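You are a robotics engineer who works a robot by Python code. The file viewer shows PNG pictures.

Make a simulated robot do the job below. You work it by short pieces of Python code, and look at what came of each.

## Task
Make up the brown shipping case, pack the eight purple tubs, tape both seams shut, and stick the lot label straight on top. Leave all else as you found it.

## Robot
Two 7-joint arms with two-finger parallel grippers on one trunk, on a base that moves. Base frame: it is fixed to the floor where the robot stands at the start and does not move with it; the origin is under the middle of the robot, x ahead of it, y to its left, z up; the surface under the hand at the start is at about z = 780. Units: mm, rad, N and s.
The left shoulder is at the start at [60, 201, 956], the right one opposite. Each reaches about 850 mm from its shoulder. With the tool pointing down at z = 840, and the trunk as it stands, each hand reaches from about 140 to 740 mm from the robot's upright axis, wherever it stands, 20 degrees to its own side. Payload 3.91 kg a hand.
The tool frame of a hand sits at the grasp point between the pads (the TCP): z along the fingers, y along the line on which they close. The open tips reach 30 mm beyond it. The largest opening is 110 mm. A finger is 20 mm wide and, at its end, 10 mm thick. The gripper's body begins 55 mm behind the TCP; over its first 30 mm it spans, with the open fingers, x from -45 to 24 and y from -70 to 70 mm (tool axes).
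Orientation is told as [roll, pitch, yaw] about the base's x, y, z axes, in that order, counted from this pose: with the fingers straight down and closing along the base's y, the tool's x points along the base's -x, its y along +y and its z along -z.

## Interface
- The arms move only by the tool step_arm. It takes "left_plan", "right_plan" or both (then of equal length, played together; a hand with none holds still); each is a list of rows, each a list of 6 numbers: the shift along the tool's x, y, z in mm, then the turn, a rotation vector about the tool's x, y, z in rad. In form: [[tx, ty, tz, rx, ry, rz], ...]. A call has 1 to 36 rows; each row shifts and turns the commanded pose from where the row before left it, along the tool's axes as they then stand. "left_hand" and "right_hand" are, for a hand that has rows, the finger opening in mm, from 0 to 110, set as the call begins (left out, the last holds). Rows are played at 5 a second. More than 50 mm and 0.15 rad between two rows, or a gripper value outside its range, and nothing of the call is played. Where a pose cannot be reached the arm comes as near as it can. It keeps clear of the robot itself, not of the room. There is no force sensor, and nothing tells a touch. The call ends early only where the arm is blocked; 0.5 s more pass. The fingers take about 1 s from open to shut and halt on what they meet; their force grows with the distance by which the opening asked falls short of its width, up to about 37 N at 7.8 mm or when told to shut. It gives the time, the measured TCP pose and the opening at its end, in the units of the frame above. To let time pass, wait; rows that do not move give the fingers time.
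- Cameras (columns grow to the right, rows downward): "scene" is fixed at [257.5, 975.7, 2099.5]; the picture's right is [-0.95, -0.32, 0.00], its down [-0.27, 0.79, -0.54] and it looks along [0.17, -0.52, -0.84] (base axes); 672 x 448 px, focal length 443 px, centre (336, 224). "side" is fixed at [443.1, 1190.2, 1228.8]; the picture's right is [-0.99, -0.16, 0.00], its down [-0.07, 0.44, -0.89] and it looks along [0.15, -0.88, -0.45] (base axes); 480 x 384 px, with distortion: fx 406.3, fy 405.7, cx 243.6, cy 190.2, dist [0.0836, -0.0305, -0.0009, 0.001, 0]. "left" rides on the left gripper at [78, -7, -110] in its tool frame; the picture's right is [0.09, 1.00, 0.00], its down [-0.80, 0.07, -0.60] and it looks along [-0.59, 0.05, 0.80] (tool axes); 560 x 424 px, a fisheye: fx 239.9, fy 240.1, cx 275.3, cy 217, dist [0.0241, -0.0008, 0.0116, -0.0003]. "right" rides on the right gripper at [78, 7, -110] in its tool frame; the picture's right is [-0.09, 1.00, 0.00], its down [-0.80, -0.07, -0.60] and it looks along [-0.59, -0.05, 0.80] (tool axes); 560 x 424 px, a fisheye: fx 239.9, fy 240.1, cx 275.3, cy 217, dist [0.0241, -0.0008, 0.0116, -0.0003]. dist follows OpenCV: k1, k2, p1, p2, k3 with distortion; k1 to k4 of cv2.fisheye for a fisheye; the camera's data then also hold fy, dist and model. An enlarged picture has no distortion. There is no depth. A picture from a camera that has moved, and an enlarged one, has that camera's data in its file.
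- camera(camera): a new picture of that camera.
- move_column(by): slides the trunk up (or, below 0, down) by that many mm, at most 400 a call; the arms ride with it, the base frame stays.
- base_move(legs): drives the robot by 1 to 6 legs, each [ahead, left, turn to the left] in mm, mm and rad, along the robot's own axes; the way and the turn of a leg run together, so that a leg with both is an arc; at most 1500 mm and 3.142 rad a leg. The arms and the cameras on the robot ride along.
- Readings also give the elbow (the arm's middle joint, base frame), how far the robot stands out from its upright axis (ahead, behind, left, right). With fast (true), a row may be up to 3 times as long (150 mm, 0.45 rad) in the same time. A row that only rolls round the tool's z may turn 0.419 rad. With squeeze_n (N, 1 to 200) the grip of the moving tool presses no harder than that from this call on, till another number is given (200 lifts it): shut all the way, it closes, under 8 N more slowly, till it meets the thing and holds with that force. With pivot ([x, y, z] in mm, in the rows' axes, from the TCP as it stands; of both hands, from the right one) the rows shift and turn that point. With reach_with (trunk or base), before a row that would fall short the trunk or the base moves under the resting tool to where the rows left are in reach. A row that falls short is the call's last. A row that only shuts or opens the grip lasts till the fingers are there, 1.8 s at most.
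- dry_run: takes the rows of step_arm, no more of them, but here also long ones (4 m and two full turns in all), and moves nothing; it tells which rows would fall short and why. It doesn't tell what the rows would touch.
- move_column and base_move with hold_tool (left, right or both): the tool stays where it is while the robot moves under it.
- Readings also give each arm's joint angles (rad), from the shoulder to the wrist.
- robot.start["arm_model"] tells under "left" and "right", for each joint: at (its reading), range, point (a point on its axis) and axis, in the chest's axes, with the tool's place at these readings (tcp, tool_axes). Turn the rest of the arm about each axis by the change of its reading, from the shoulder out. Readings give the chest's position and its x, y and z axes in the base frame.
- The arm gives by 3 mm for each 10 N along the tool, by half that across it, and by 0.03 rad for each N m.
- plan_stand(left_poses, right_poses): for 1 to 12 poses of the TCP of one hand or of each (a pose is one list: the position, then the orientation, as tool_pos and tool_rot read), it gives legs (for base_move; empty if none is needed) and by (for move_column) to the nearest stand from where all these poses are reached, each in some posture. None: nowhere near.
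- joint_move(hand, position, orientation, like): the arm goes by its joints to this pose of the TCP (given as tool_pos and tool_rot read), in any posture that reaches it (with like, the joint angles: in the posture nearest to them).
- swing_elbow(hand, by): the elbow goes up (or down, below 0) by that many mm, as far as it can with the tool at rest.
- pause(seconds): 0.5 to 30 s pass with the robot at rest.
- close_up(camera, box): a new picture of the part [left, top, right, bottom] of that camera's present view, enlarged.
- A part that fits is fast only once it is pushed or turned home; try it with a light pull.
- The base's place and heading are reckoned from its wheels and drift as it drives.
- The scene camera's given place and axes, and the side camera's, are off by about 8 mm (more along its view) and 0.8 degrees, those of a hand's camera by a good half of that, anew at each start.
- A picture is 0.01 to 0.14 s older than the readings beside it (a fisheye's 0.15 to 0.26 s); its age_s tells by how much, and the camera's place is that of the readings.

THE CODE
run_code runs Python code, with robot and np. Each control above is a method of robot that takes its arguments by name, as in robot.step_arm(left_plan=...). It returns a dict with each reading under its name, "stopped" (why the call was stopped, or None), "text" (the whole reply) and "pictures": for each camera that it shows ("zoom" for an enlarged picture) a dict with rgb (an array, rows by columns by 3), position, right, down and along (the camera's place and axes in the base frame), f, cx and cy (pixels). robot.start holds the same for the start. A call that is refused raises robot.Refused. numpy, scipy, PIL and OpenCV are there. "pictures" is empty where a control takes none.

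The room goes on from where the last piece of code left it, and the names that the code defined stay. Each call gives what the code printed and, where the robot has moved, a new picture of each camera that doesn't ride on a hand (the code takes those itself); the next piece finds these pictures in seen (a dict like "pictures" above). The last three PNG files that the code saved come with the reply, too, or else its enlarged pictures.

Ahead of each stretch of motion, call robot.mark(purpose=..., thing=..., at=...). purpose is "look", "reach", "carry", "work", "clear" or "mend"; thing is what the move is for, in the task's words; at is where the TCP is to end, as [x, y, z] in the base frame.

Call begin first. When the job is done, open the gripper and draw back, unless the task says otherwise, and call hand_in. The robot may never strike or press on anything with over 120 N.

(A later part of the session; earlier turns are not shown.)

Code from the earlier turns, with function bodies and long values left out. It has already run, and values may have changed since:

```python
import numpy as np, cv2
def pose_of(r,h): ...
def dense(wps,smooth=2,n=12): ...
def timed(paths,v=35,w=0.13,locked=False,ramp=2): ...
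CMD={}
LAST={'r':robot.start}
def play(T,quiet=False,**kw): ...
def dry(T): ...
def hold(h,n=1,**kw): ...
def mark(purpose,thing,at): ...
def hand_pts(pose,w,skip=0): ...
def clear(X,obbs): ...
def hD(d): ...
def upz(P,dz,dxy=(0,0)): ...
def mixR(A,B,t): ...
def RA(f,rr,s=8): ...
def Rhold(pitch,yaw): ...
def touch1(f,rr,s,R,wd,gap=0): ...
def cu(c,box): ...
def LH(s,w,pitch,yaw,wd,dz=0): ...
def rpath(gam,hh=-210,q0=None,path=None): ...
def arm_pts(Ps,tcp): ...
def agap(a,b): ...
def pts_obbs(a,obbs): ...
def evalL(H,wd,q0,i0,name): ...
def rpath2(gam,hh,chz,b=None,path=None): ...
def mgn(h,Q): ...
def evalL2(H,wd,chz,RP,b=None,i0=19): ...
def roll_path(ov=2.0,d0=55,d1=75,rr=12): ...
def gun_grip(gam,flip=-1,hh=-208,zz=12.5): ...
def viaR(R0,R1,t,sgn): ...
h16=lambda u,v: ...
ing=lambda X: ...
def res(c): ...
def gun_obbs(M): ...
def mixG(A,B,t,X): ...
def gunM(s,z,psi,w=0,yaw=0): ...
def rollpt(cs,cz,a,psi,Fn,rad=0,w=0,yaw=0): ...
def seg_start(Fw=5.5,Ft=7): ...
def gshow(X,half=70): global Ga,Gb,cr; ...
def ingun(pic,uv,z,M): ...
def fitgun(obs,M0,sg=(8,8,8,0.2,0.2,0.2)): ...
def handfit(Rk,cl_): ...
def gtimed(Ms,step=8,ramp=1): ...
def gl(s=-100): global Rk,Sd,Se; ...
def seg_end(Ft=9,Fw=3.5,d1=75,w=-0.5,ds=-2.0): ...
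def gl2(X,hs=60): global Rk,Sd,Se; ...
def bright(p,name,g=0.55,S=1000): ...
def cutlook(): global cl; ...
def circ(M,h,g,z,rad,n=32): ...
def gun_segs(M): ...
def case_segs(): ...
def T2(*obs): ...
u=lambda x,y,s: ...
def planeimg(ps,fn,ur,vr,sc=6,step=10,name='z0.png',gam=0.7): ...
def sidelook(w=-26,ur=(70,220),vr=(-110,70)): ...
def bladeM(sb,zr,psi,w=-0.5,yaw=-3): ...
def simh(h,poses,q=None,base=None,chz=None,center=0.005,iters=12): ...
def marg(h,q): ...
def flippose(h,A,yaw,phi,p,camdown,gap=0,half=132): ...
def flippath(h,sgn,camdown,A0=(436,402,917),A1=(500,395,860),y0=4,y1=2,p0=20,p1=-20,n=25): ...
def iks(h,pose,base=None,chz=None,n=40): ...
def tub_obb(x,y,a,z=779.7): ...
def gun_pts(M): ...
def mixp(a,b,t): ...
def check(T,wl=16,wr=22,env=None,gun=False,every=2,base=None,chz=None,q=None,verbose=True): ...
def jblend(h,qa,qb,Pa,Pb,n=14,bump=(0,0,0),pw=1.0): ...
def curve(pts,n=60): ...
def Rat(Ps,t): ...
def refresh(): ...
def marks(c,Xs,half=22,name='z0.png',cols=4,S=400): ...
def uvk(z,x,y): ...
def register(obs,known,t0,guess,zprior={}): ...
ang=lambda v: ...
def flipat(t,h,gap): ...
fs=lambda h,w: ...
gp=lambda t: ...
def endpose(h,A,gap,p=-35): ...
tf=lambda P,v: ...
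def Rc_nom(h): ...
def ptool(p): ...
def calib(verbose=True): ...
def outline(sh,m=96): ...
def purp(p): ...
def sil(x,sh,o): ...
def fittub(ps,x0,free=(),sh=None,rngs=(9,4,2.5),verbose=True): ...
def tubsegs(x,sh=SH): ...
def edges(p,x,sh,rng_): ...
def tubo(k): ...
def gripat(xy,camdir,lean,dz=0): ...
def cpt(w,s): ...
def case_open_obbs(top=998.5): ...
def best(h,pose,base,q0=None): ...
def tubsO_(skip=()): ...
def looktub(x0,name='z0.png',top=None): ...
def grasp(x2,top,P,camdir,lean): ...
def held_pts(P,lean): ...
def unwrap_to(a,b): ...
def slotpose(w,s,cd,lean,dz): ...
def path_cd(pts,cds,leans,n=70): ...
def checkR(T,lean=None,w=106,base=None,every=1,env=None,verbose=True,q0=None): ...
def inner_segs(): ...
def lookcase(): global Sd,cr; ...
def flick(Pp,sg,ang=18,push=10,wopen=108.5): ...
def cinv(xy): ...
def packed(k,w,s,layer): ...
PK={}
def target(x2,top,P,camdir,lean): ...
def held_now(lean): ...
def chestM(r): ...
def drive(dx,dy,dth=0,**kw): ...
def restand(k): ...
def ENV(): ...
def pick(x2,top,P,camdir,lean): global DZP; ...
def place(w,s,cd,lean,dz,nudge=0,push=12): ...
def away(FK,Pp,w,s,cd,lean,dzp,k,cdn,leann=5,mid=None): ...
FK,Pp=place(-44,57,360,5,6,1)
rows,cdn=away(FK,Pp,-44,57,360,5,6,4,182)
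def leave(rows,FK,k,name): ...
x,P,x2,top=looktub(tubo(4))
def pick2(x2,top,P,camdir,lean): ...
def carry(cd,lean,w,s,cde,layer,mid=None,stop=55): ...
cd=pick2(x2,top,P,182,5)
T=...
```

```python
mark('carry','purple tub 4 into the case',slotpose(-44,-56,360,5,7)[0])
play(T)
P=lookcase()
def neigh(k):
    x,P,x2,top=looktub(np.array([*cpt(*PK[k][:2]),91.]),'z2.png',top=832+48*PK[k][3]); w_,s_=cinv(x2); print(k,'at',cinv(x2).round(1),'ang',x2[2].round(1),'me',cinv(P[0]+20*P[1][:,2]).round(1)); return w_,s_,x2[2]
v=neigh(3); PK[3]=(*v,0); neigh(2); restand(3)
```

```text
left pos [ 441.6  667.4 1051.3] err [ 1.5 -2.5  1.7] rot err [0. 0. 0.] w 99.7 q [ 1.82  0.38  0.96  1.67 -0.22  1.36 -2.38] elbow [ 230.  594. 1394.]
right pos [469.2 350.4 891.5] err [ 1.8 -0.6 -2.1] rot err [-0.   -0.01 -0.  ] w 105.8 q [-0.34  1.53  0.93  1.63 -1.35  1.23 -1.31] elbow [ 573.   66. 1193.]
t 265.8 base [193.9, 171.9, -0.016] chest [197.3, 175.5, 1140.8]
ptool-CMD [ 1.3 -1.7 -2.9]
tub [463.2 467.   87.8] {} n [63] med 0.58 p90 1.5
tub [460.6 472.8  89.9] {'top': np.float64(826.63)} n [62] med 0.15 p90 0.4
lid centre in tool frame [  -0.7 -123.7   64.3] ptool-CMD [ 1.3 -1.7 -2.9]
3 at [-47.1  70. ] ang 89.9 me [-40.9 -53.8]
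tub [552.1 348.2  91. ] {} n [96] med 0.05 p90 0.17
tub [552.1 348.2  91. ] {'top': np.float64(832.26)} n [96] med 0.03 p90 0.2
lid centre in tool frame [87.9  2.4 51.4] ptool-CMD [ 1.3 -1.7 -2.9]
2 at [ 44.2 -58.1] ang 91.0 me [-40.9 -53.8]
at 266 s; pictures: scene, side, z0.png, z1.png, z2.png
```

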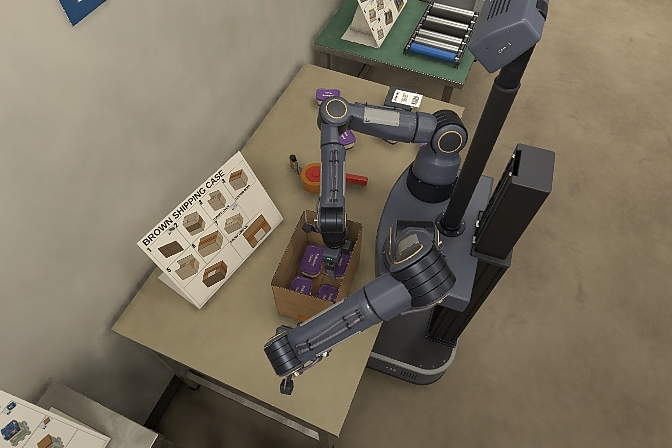

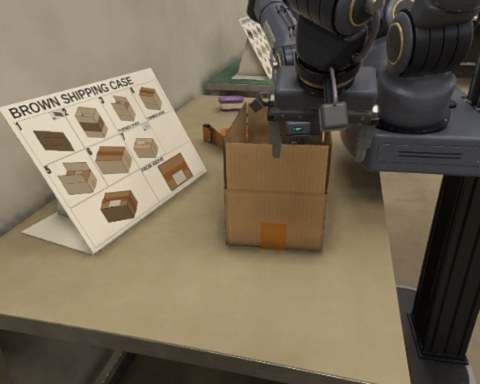

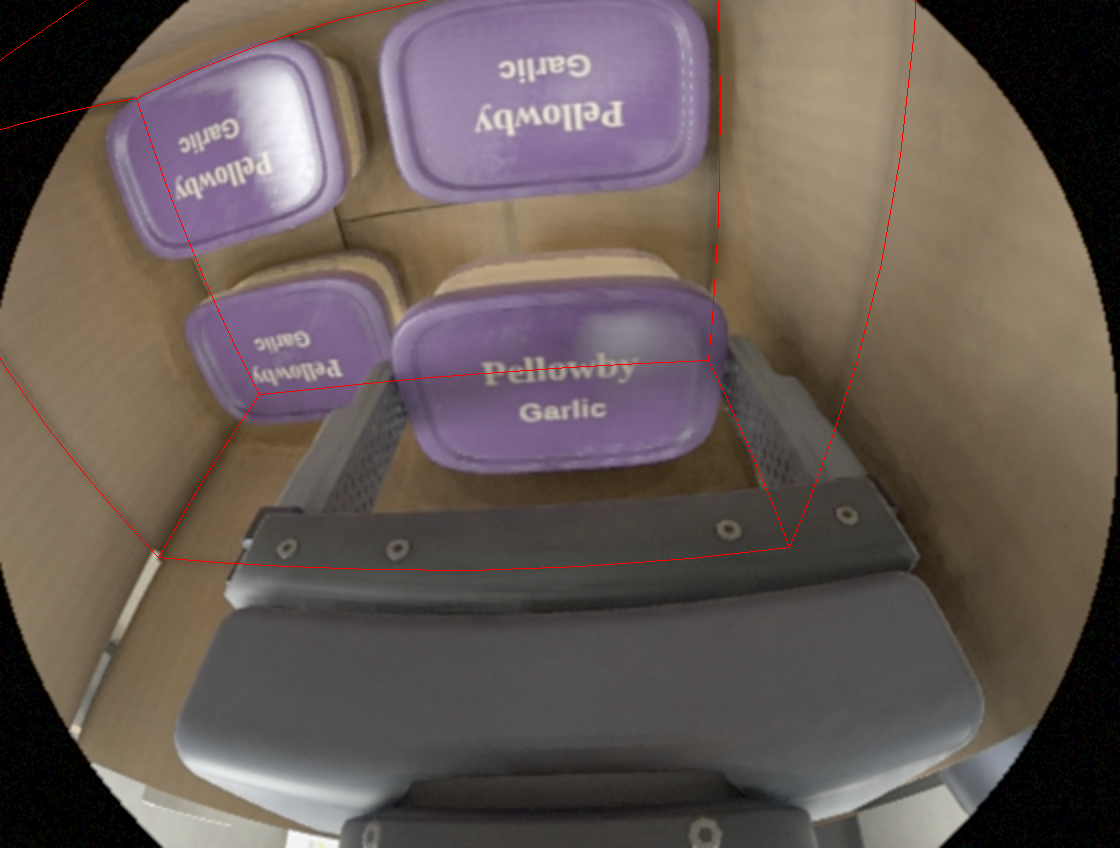

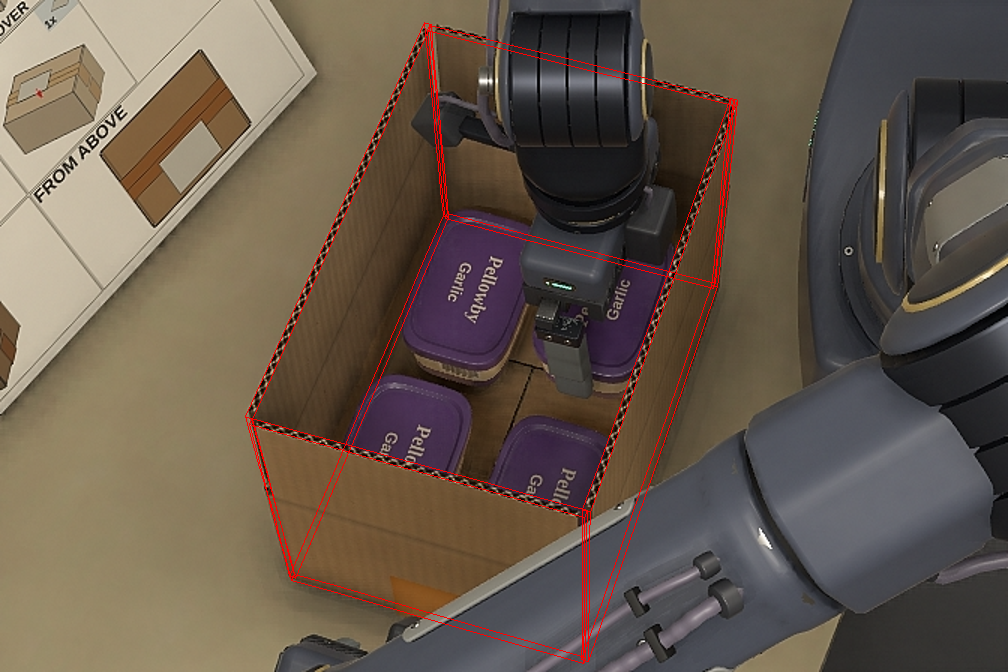

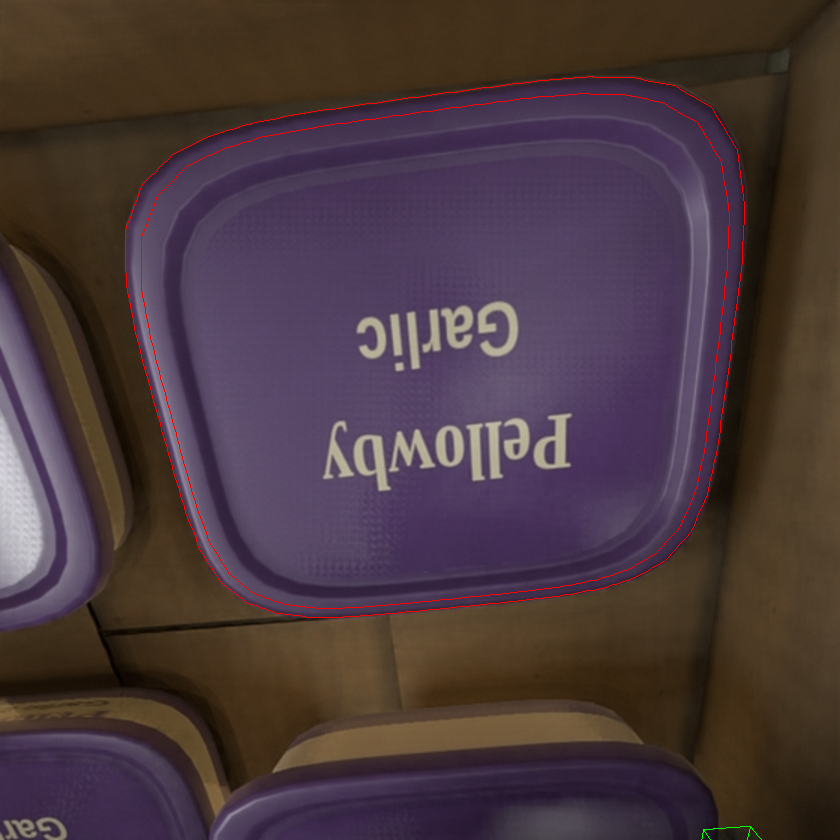

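```python
PK[3]=(-44,65,90,0)
FK,Pp=place(-45,-55,360,5,8.5,0)
PK[4]=(-44,-56.5,91,0); CUR=6
rows,cdn=away(FK,Pp,-45,-55,360,5,8.5,6,284,-22,mid=[(500,240,228),(630,-80,200),(742,-370,100)]); restand(3)
O=checkR({'right':rows},None,110,every=3,env=ENV()); print(cdn)
```

```text
placed err [ 0.4 -0.   0.1] dz read 8.6
w 110.1
0 [465. 348. 867.] hand 1 tub 999 arms 124 err 0 dq 0.04 m 0.49 [-0.33  1.57  0.89  1.63 -1.38  1.19 -1.3 ]
3 [469. 367. 983.] hand 22 tub 999 arms 121 err 0 dq 0.08 m 0.65 [-0.41  1.38  1.02  1.56 -1.15  1.36 -1.37]
6 [ 487.  293. 1067.] hand 53 tub 999 arms 139 err 0 dq 0.12 m 0.58 [-0.26  1.09  1.11  1.73 -1.    1.42 -1.3 ]
9 [ 525.  164. 1070.] hand 64 tub 999 arms 230 err 0 dq 0.13 m 0.66 [ 0.1   0.82  1.14  1.99 -0.99  1.34 -1.28]
12 [ 577.   40. 1059.] hand 179 tub 999 arms 279 err 0 dq 0.12 m 0.60 [ 0.49  0.64  1.13  2.05 -1.03  1.26 -1.44]
15 [ 629.  -83. 1043.] hand 174 tub 999 arms 279 err 0 dq 0.07 m 0.70 [ 0.76  0.58  1.04  1.95 -1.12  1.17 -1.6 ]
18 [ 676. -206. 1015.] hand 156 tub 999 arms 279 err 0 dq 0.09 m 0.89 [ 0.87  0.65  0.89  1.73 -1.23  1.11 -1.66]
21 [ 722. -323.  968.] hand 129 tub 999 arms 279 err 0 dq 0.13 m 0.92 [ 0.86  0.84  0.73  1.38 -1.33  1.09 -1.7 ]
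24 [ 759. -403.  889.] hand 143 tub 999 arms 279 err 0 dq 0.10 m 0.93 [ 0.81  1.11  0.63  0.97 -1.38  1.04 -1.78]
25 [ 763. -410.  876.] hand 141 tub 999 arms 279 err 0 dq 0.06 m 0.87 [ 0.8   1.15  0.62  0.91 -1.38  1.03 -1.79]
26 rows; min hand 1.2 tub 999.0 arms 115; max err 0.0 dq 0.16; margin 0.49 q end [ 0.8   1.15  0.62  0.91 -1.38  1.03 -1.79]
284.1367904301621
at 268 s; pictures: scene, side
```

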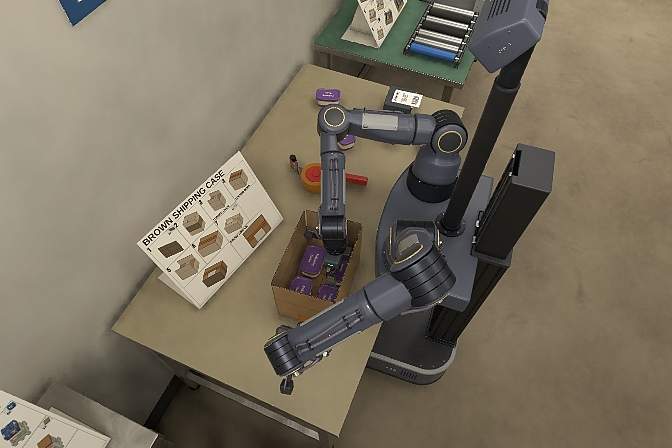

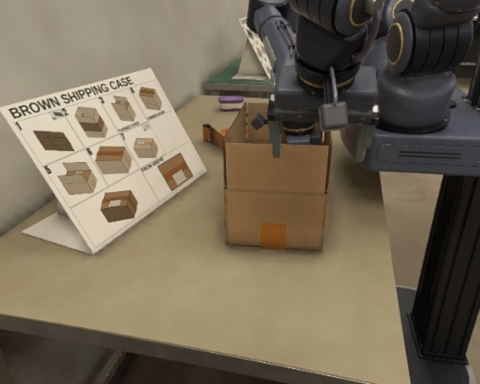

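```python
leave(rows,FK,6,'')
x,P,x2,top=looktub(tubo(6),top=825.5)
```

```text
left pos [ 442.4  665.  1050. ] err [ 2.3 -4.9  0.4] rot err [0.01 0.   0.  ] w 99.7 q [ 1.82  0.38  0.96  1.66 -0.22  1.37 -2.38] elbow [ 228.  597. 1393.]
right pos [ 764.6 -407.9  876. ] err [ 1.7  1.8 -0.2] rot err [ 0.   -0.01  0.  ] w 110.1 q [ 0.9   1.23  0.91  0.92 -1.63  1.15 -1.78] elbow [ 449. -304. 1162.]
t 273.9 base [193.9, 171.9, -0.016] chest [197.0, 173.7, 1138.5]
tub [ 766.2 -420.5   14.2] {} n [96] med 0.1 p90 0.11
tub [ 766.2 -420.5   14.2] {'top': np.float64(825.49)} n [96] med 0.1 p90 0.11
lid centre in tool frame [-6.7  2.7 51.4] ptool-CMD [ 2.5  2.3 -0.6]
at 274 s; pictures: scene, side, z0.png
```

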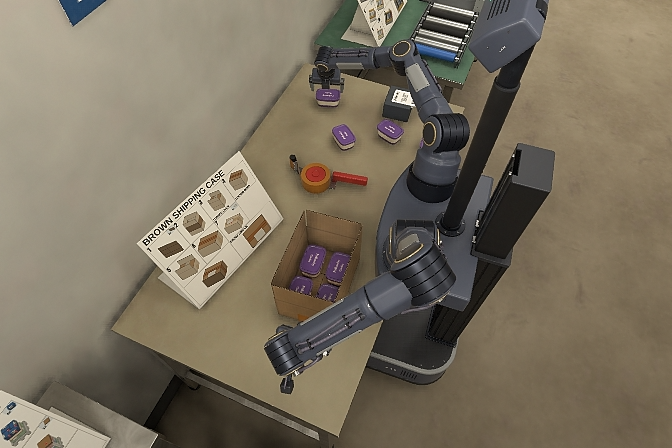

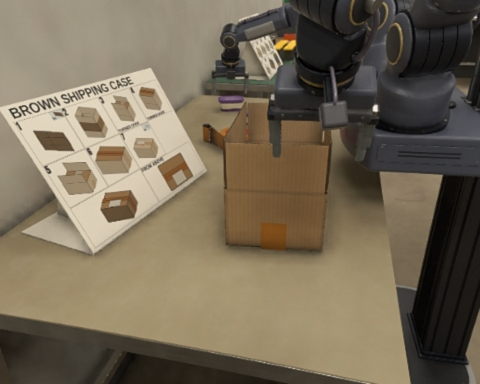

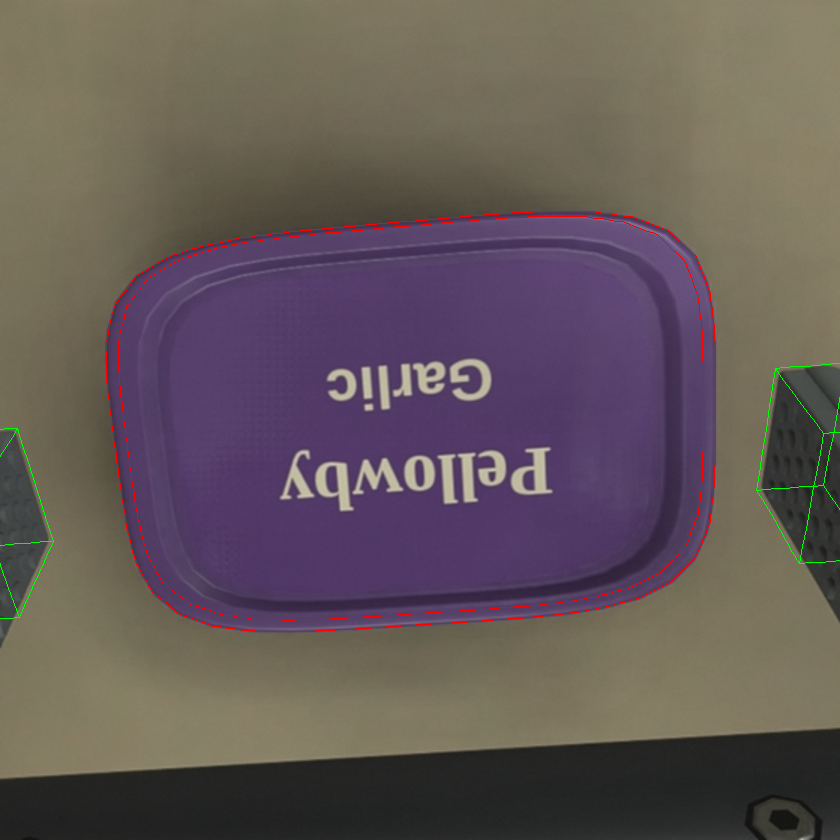

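```python
def target(x2,top,P,camdir,lean):
    off=(P[0]-CMD['right'][0])*np.array([0.55,0.55,0.7]); cd=unwrap_to(camdir,x2[2]+90) if np.cos(np.radians(x2[2]+90-camdir))>0 else unwrap_to(camdir,x2[2]-90)
    Gt=gripat(x2,cd,lean,top-827.5); return (Gt[0]-off,Gt[1]),cd
cd=pick(x2,top,P,284,-22)
if cd is not None:
    T=carry(cd,-22,44,57,360,1,stop=42); O=checkR(T,-22,every=2,env=ENV()); dry(T)
    print([round(clear(hand_pts(p,110),ENV()),1) for p in [slotpose(44,57,360,-22,54)]+flick(slotpose(44,57,360,-22,54),1,18,12,109.6)])
```

```text
tub [ 760.2 -425.    13.2] {} n [84] med 0.57 p90 1.4
tub [ 760.5 -425.    14.1] {'top': np.float64(828.22)} n [80] med 0.12 p90 0.35
lid centre in tool frame [-1.9  1.3 27.1] ptool-CMD [-2.3 -1.5 13.3]
NOT STRADDLED [-1.88  1.32 27.13]
left pos [ 439.8  668.9 1050.4] err [-0.3 -1.   0.8] rot err [ 0. -0.  0.] w 99.7 q [ 1.82  0.38  0.96  1.66 -0.22  1.36 -2.38] elbow [ 230.  595. 1392.]
right pos [ 761.7 -414.3  854.5] err [-1.3  0.2 13.9] rot err [-0.02  0.04 -0.01] w 110.1 q [ 0.87  1.29  0.89  0.84 -1.66  1.16 -1.81] elbow [ 457. -298. 1142.]
t 275.1 base [193.8, 171.9, -0.016] chest [194.6, 174.4, 1138.8]
at 275 s; pictures: scene, side, z0.png
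```

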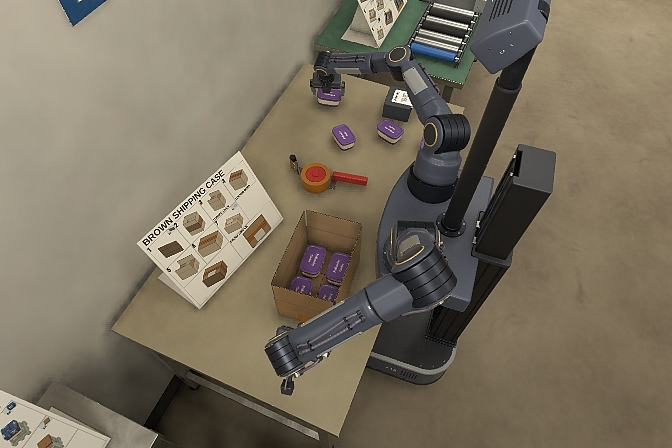

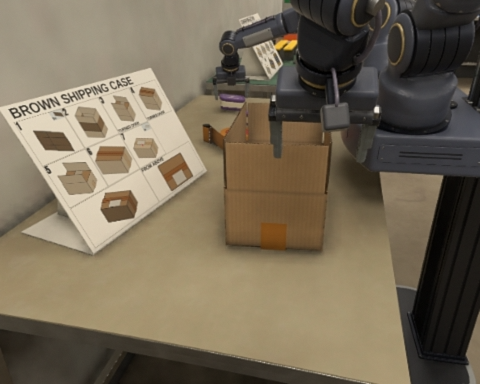

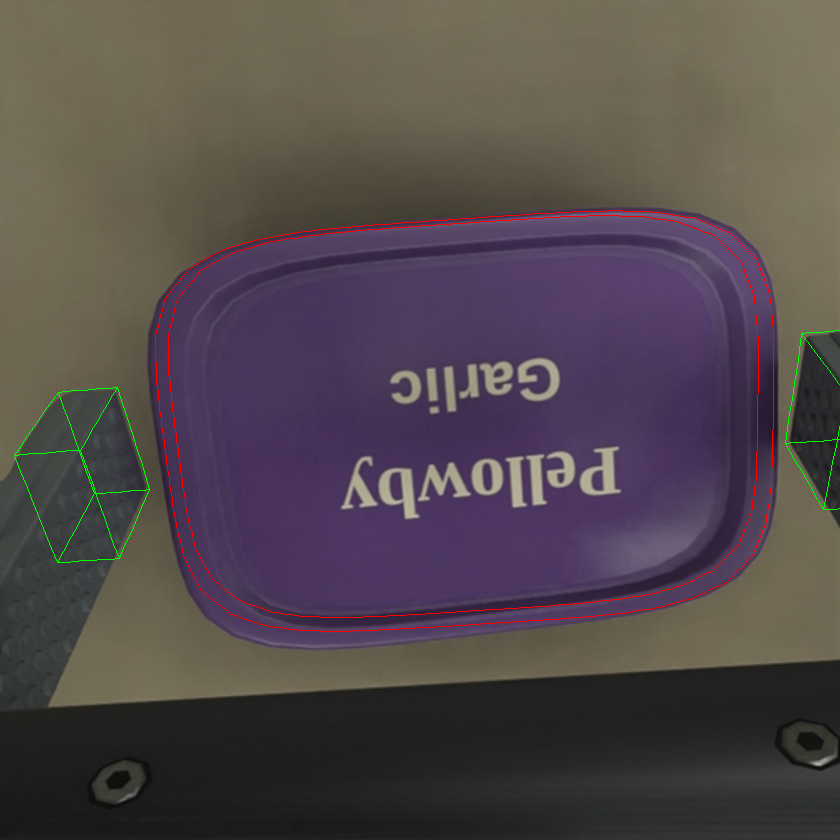

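```python
mark('mend','purple tub 6, lift the fingertip off the lid',upz(CMD['right'],21)[0])
G_=CMD['right']; play({'right':[(G_[0]+[-2,-2,12],G_[1]),(G_[0]+[-4,-4,22],G_[1])]})
x,P,x2,top=looktub(np.array([760.5,-425,14.1]),top=825.5)
```

```text
left pos [ 441.6  665.8 1051.2] err [ 1.5 -4.1  1.6] rot err [0.   0.   0.01] w 99.7 q [ 1.82  0.38  0.96  1.66 -0.22  1.37 -2.38] elbow [ 232.  593. 1393.]
right pos [ 762.4 -418.2  861.9] err [ 3.4  0.3 -0.7] rot err [ 0. -0.  0.] w 110.1 q [ 0.9   1.25  0.9   0.89 -1.63  1.12 -1.8 ] elbow [ 447. -306. 1152.]
t 276.1 base [194.0, 171.8, -0.016] chest [197.4, 172.9, 1139.3]
tub [ 763.6 -423.1   17.1] {} n [96] med 0.1 p90 0.14
tub [ 763.6 -423.1   17.1] {'top': np.float64(825.37)} n [96] med 0.11 p90 0.15
lid centre in tool frame [-9.  -0.3 33.2] ptool-CMD [ 3.1 -0.7 -3.2]
at 276 s; pictures: scene, side, z0.png
```

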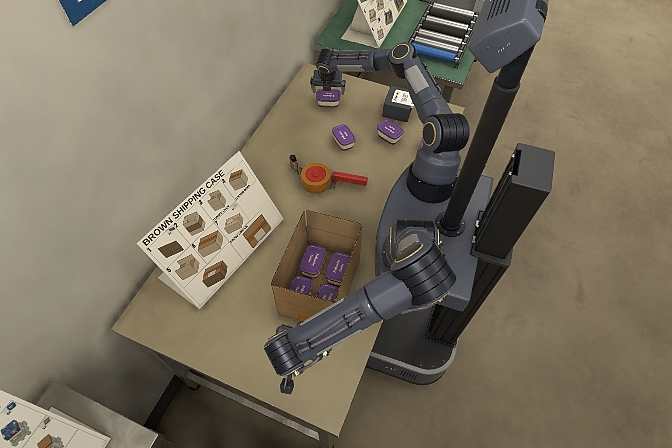

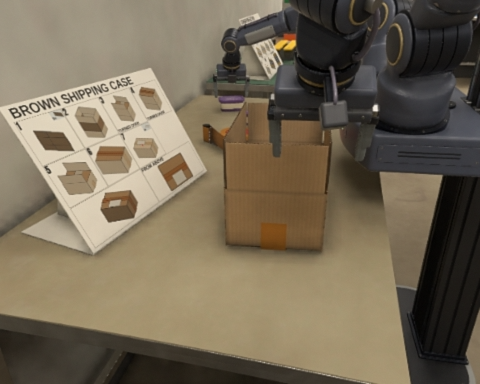

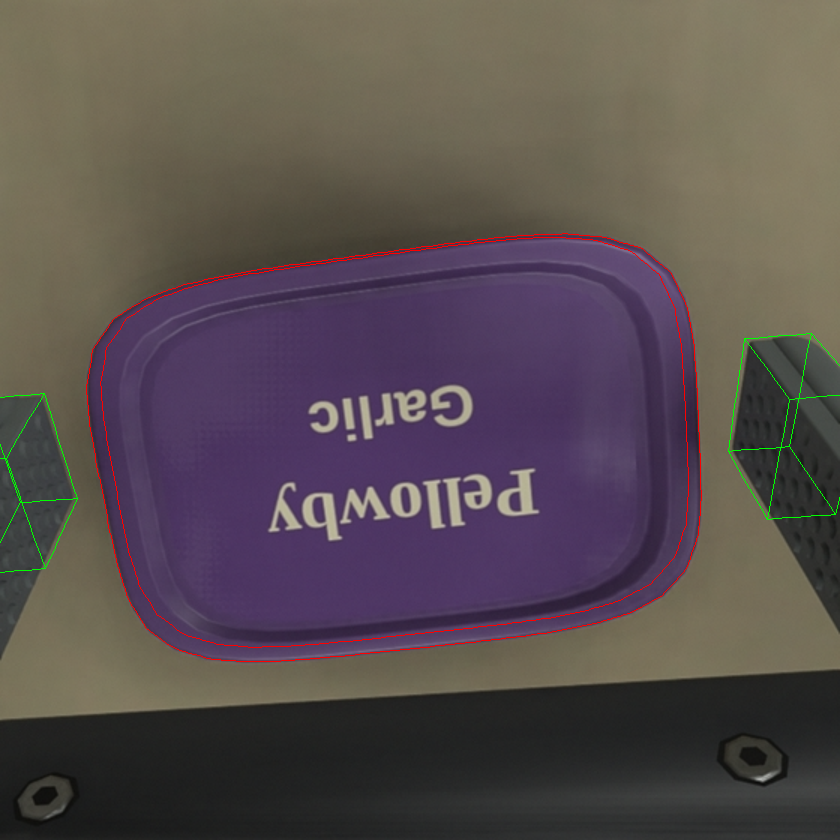

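```python
def target(x2,top,P,camdir,lean,k=1.0):
    off=(P[0]-CMD['right'][0])*np.array([k,k,0.7]); cd=unwrap_to(camdir,x2[2]+90) if np.cos(np.radians(x2[2]+90-camdir))>0 else unwrap_to(camdir,x2[2]-90)
    Gt=gripat(x2,cd,lean,top-827.5); return (Gt[0]-off,Gt[1]),cd
mark('reach','purple tub 6',gripat(x2,287,-22)[0])
cd=pick(x2,top,P,287,-22)
if cd is not None:
    T=carry(cd,-22,44,57,360,1,stop=42); O=checkR(T,-22,every=2,env=ENV()); dry(T)
    print([round(clear(hand_pts(p,110),ENV()),1) for p in [slotpose(44,57,360,-22,54)]+flick(slotpose(44,57,360,-22,54),1,18,12,109.6)])
```

```text
tub [ 764.1 -421.8   17.1] {} n [86] med 0.3 p90 0.72
tub [ 764.  -421.6   17.1] {'top': np.float64(823.85)} n [86] med 0.06 p90 0.11
lid centre in tool frame [ 0.4 -0.4 18.5] ptool-CMD [ 3.1  0.5 -1.4]
w 105.7
dz by reading -0.5
0 [ 758. -415.  857.] hand 130 tub 137 arms 279 err 0 dq 0.03 m 0.81 [ 0.91  1.25  0.88  0.91 -1.62  1.09 -1.83]
2 [ 749. -391.  924.] hand 157 tub 118 arms 279 err 0 dq 0.16 m 0.86 [ 0.94  1.08  0.9   1.11 -1.56  1.15 -1.81]
4 [ 721. -322.  974.] hand 138 tub 96 arms 279 err 0 dq 0.16 m 0.86 [ 0.98  0.89  0.95  1.44 -1.52  1.15 -1.73]
6 [ 691. -248. 1014.] hand 155 tub 124 arms 279 err 0 dq 0.12 m 0.86 [ 0.99  0.73  1.02  1.71 -1.46  1.15 -1.67]
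8 [ 659. -170. 1045.] hand 186 tub 155 arms 279 err 0 dq 0.10 m 0.74 [ 0.95  0.6   1.1   1.91 -1.39  1.16 -1.6 ]
10 [ 627.  -90. 1068.] hand 200 tub 167 arms 279 err 0 dq 0.07 m 0.60 [ 0.83  0.52  1.17  2.06 -1.31  1.19 -1.52]
12 [ 595.   -7. 1081.] hand 211 tub 178 arms 279 err 0 dq 0.12 m 0.51 [ 0.61  0.52  1.2   2.14 -1.25  1.25 -1.39]
14 [ 560.   75. 1091.] hand 158 tub 144 arms 269 err 0 dq 0.16 m 0.49 [ 0.3   0.58  1.19  2.16 -1.2   1.33 -1.24]
16 [ 529.  159. 1098.] hand 91 tub 69 arms 201 err 0 dq 0.17 m 0.57 [-0.03  0.7   1.13  2.09 -1.17  1.41 -1.12]
18 [ 512.  247. 1102.] hand 79 tub 45 arms 148 err 0 dq 0.14 m 0.55 [-0.32  0.86  1.05  1.91 -1.19  1.46 -1.11]
20 [ 518.  336. 1102.] hand 76 tub 45 arms 116 err 0 dq 0.14 m 0.53 [-0.53  1.02  0.96  1.65 -1.24  1.48 -1.23]
22 [ 534.  424. 1098.] hand 86 tub 41 arms 108 err 0 dq 0.18 m 0.52 [-0.7   1.19  0.9   1.3  -1.29  1.49 -1.42]
24 [ 538.  453. 1022.] hand 18 tub 14 arms 100 err 0 dq 0.07 m 0.64 [-0.75  1.34  0.8   1.24 -1.35  1.37 -1.38]
26 [542. 458. 947.] hand 7 tub 10 arms 105 err 0 dq 0.05 m 0.60 [-0.75  1.45  0.71  1.24 -1.41  1.25 -1.32]
27 [542. 459. 932.] hand 6 tub 10 arms 104 err 0 dq 0.03 m 0.58 [-0.76  1.48  0.69  1.23 -1.42  1.22 -1.31]
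28 rows; min hand 5.9 tub 9.7 arms 100; max err 0.0 dq 0.18; margin 0.49 q end [-0.76  1.48  0.69  1.23 -1.42  1.22 -1.31]
28 rows; every row is in reach
[-0.4, 2.1, 5.0, 5.7, -1.3, 0.2]
at 278 s; pictures: scene, side, z0.png
```

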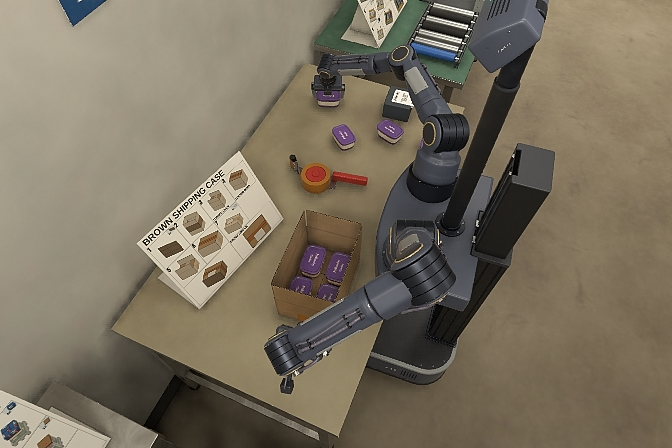

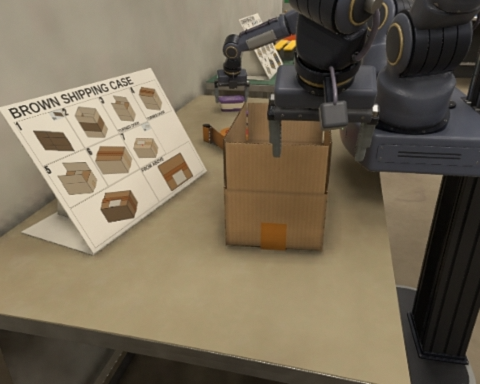

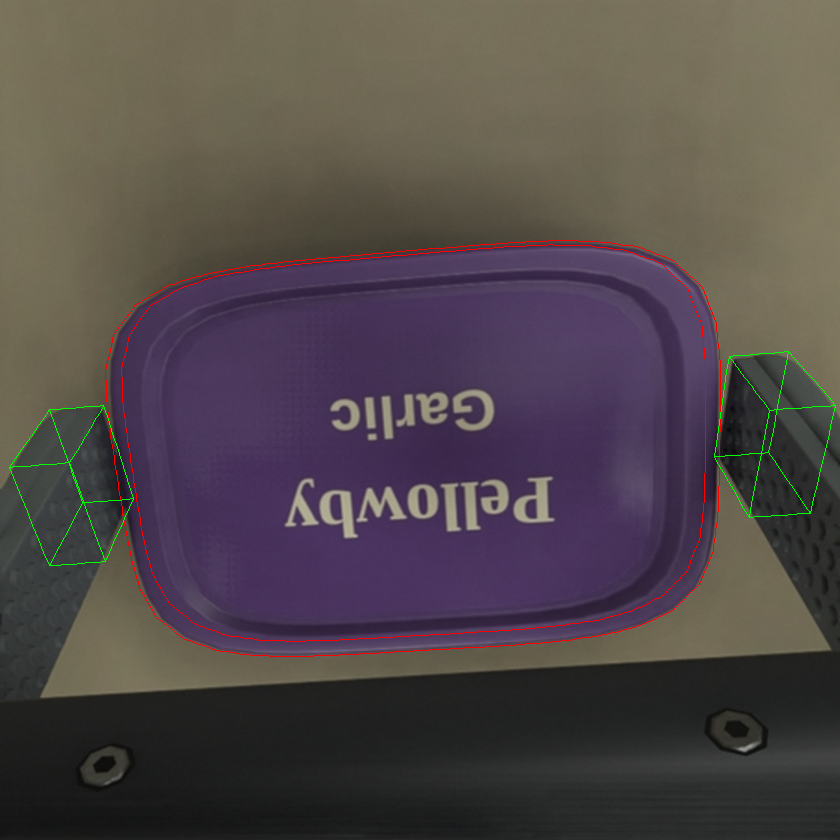

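```python
T=carry(cd,-22,44,56,361,1,stop=36); O=checkR(T,-22,verbose=False,env=ENV())
mark('carry','purple tub 6 into the case',slotpose(44,56,361,-22,54)[0])
play(T)
P=lookcase(); neigh(2); neigh(4)
```

```text
28 rows; min hand 7.9 tub 8.8 arms 100; max err 0.0 dq 0.18; margin 0.49 q end [-0.75  1.48  0.68  1.24 -1.43  1.2  -1.32]
left pos [ 441.3  668.6 1051.2] err [ 1.2 -1.3  1.6] rot err [0.   0.   0.01] w 99.7 q [ 1.82  0.38  0.96  1.67 -0.22  1.36 -2.38] elbow [ 228.  593. 1394.]
right pos [543.6 457.5 925.4] err [ 1.2 -0.5 -0.8] rot err [ 0.   -0.01  0.  ] w 105.7 q [-0.66  1.57  0.87  1.25 -1.62  1.34 -1.3 ] elbow [ 521.  164. 1215.]
t 284.7 base [193.9, 171.9, -0.016] chest [197.3, 176.0, 1141.3]
ptool-CMD [ 0.7 -1.1 -1.7]
tub [552.1 347.9  91. ] {} n [55] med 0.1 p90 0.31
tub [552.1 348.7  91.1] {'top': np.float64(833.22)} n [55] med 0.07 p90 0.14
lid centre in tool frame [-29.9 108.4  86.5] ptool-CMD [ 0.7 -1.1 -1.7]
2 at [ 44.2 -57.6] ang 91.1 me [43.1 50.8]
tub [461.6 348.1  92. ] {} n [10] med 0.07 p90 0.2
tub [476.6 360.4  89.9] {'top': np.float64(878.44)} n [11] med 0.04 p90 0.15
lid centre in tool frame [-82.1  94.1  16.1] ptool-CMD [ 0.7 -1.1 -1.7]
4 at [-31.3 -43. ] ang 89.9 me [43.1 50.8]
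at 285 s; pictures: scene, side, z0.png, z1.png, z2.png
```

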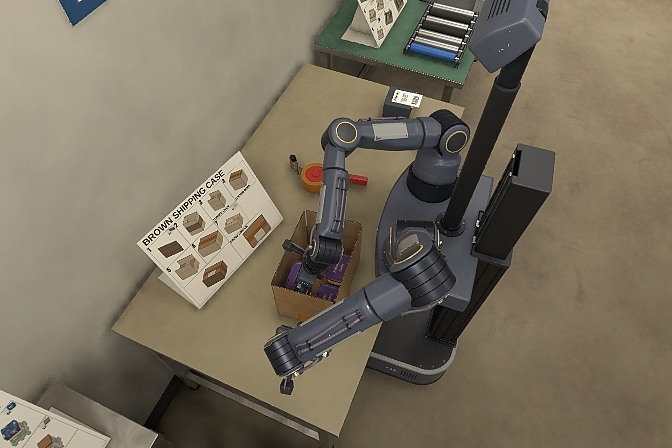

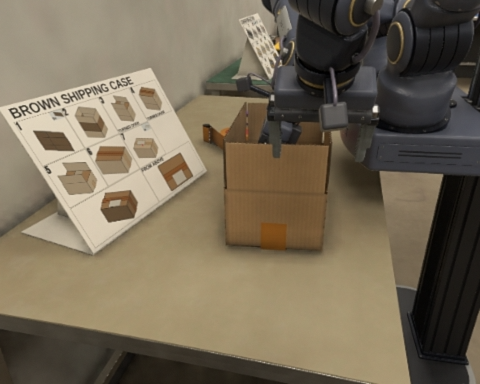

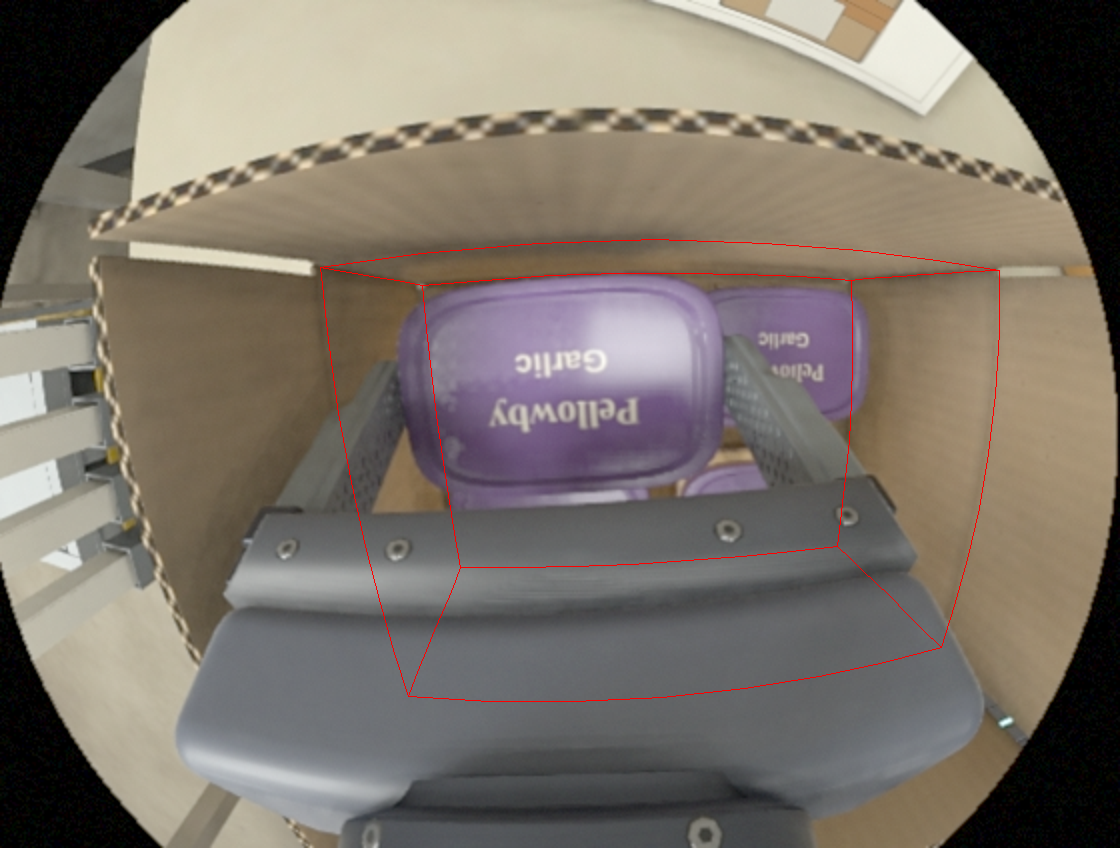

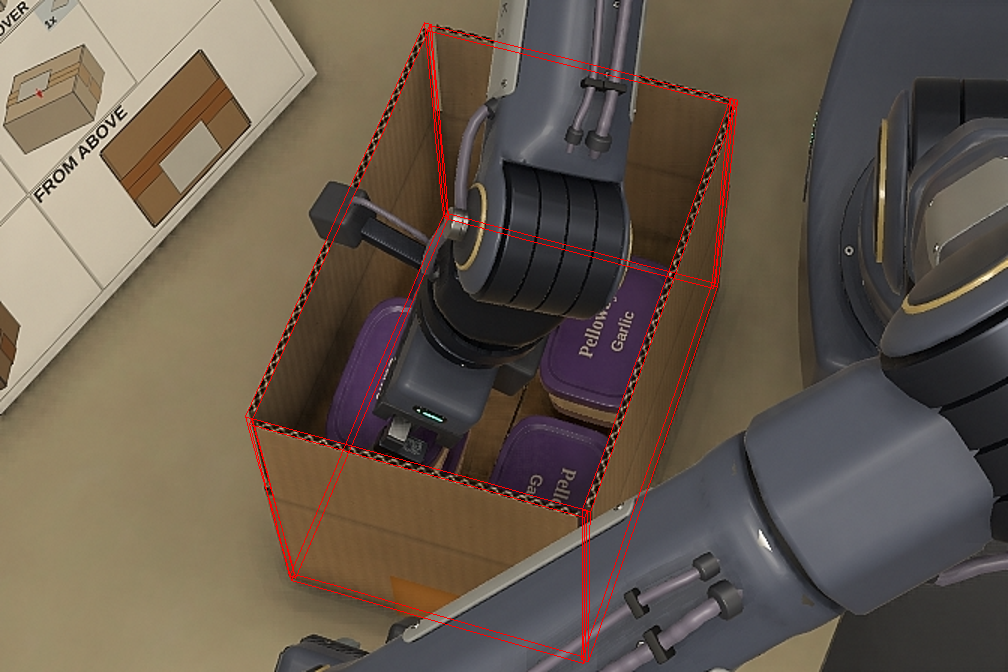

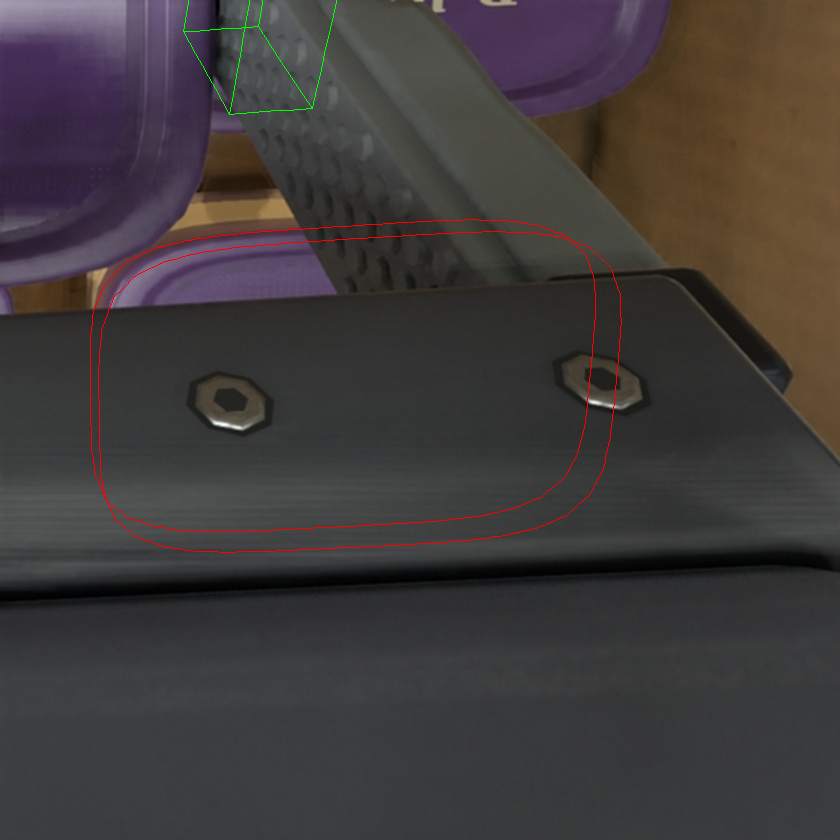

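```python
FK,Pp=place(44,56.5,361,-22,54.5,1,push=11)
PK[6]=(44,64,91,1); CUR=8
rows,cdn=away(FK,Pp,44,56.5,361,-22,54.5,8,179,-22,mid=[(535,240,228),(530,-20,205),(450,-220,150),(330,-290,85)])
O=checkR({'right':rows},None,110,every=2,env=ENV()); print(cdn); dry({'right':rows})
```

```text
placed err [ 1.3  1.7 -1.1] dz read 53.4
w 110.1
0 [544. 460. 901.] hand 3 tub 999 arms 110 err 0 dq 0.09 m 0.47 [-0.63  1.59  0.83  1.3  -1.67  1.21 -1.23]
2 [544. 456. 912.] hand 6 tub 999 arms 104 err 0 dq 0.11 m 0.55 [-0.53  1.5   0.8   1.49 -1.82  1.01 -1.  ]
4 [544. 461. 922.] hand 2 tub 999 arms 102 err 0 dq 0.03 m 0.58 [-0.56  1.48  0.79  1.48 -1.77  1.   -1.02]
6 [542. 453. 958.] hand 10 tub 999 arms 98 err 0 dq 0.11 m 0.66 [-0.59  1.4   0.81  1.46 -1.62  1.09 -1.13]
8 [ 538.  434. 1036.] hand 36 tub 999 arms 100 err 0 dq 0.13 m 0.63 [-0.69  1.29  0.85  1.34 -1.37  1.38 -1.37]
10 [ 532.  354. 1064.] hand 40 tub 999 arms 108 err 0 dq 0.14 m 0.57 [-0.59  1.1   0.85  1.57 -1.26  1.43 -1.14]
12 [ 529.  268. 1070.] hand 51 tub 999 arms 134 err 0 dq 0.11 m 0.58 [-0.47  0.93  0.83  1.78 -1.16  1.43 -0.91]
14 [ 528.  180. 1068.] hand 64 tub 999 arms 170 err 0 dq 0.09 m 0.62 [-0.31  0.76  0.8   1.97 -1.07  1.39 -0.74]
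16 [ 529.   92. 1061.] hand 150 tub 999 arms 223 err 0 dq 0.09 m 0.53 [-0.13  0.59  0.76  2.12 -1.01  1.32 -0.65]
18 [ 529.   10. 1050.] hand 184 tub 999 arms 279 err 0 dq 0.09 m 0.45 [ 0.06  0.45  0.68  2.2  -0.99  1.24 -0.62]
20 [ 521.  -68. 1038.] hand 174 tub 999 arms 279 err 0 dq 0.09 m 0.41 [ 0.25  0.34  0.57  2.24 -0.99  1.16 -0.61]
22 [ 495. -144. 1019.] hand 164 tub 999 arms 279 err 0 dq 0.09 m 0.38 [ 0.43  0.26  0.43  2.27 -1.01  1.06 -0.6 ]
24 [ 464. -201.  998.] hand 149 tub 999 arms 279 err 0 dq 0.07 m 0.38 [ 0.58  0.24  0.3   2.27 -1.02  0.97 -0.56]
26 [ 431. -237.  980.] hand 121 tub 999 arms 279 err 0 dq 0.05 m 0.41 [ 0.69  0.25  0.2   2.25 -1.    0.91 -0.48]
28 [ 394. -264.  963.] hand 104 tub 999 arms 279 err 0 dq 0.05 m 0.43 [ 0.8   0.26  0.1   2.22 -0.95  0.84 -0.42]
30 [ 352. -285.  939.] hand 93 tub 999 arms 279 err 0 dq 0.06 m 0.46 [ 0.91  0.31  0.01  2.2  -0.9   0.75 -0.36]
32 [ 314. -292.  890.] hand 100 tub 999 arms 279 err 0 dq 0.08 m 0.48 [ 1.    0.45 -0.09  2.17 -0.92  0.6  -0.24]
33 [ 308. -293.  876.] hand 93 tub 999 arms 279 err 0 dq 0.04 m 0.49 [ 1.01  0.5  -0.12  2.16 -0.94  0.56 -0.2 ]
34 rows; min hand 0.3 tub 999.0 arms 97; max err 0.0 dq 0.15; margin 0.38 q end [ 1.01  0.5  -0.12  2.16 -0.94  0.56 -0.2 ]
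178.55358777722793
34 rows; every row is in reach
at 287 s; pictures: scene, side
```

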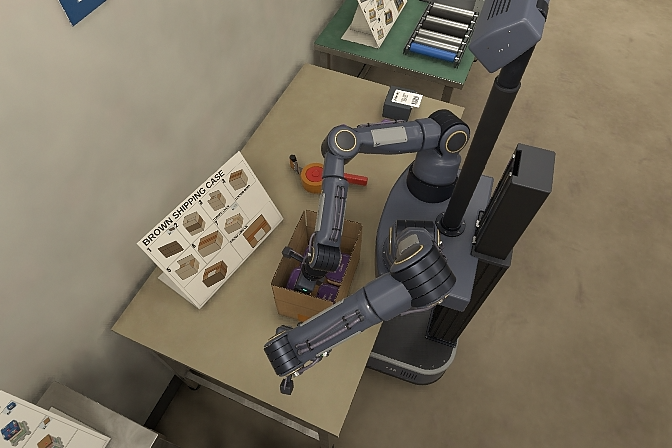

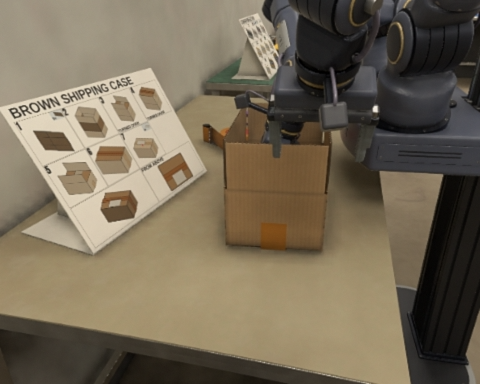

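```python
rows=rows+[upz(rows[-1],-8)]
leave(rows,FK,8,'purple tub 6'); restand(3)
x,P,x2,top=looktub(tubo(8),top=825.5)
```

```text
left pos [ 441.2  666.  1051.5] err [ 1.1 -3.9  1.9] rot err [0.   0.   0.01] w 99.7 q [ 1.82  0.39  0.96  1.66 -0.23  1.36 -2.38] elbow [ 231.  600. 1394.]
right pos [ 307.6 -292.2  866.9] err [ 0.1  0.5 -1.3] rot err [ 0.01 -0.    0.01] w 110.1 q [ 1.46  0.57  0.4   2.15 -1.23  0.75  0.01] elbow [ 269. -299. 1349.]
t 295.4 base [193.9, 171.9, -0.016] chest [195.8, 173.8, 1142.1]
tub [ 298.1 -295.3   88.6] {} n [96] med 0.29 p90 0.31
tub [ 298.  -295.3   88.6] {'top': np.float64(826.29)} n [96] med 0.13 p90 0.14
lid centre in tool frame [-5.5 -2.5 39.9] ptool-CMD [ 0.2 -0.5 -2.9]
at 295 s; pictures: scene, side, z0.png
```

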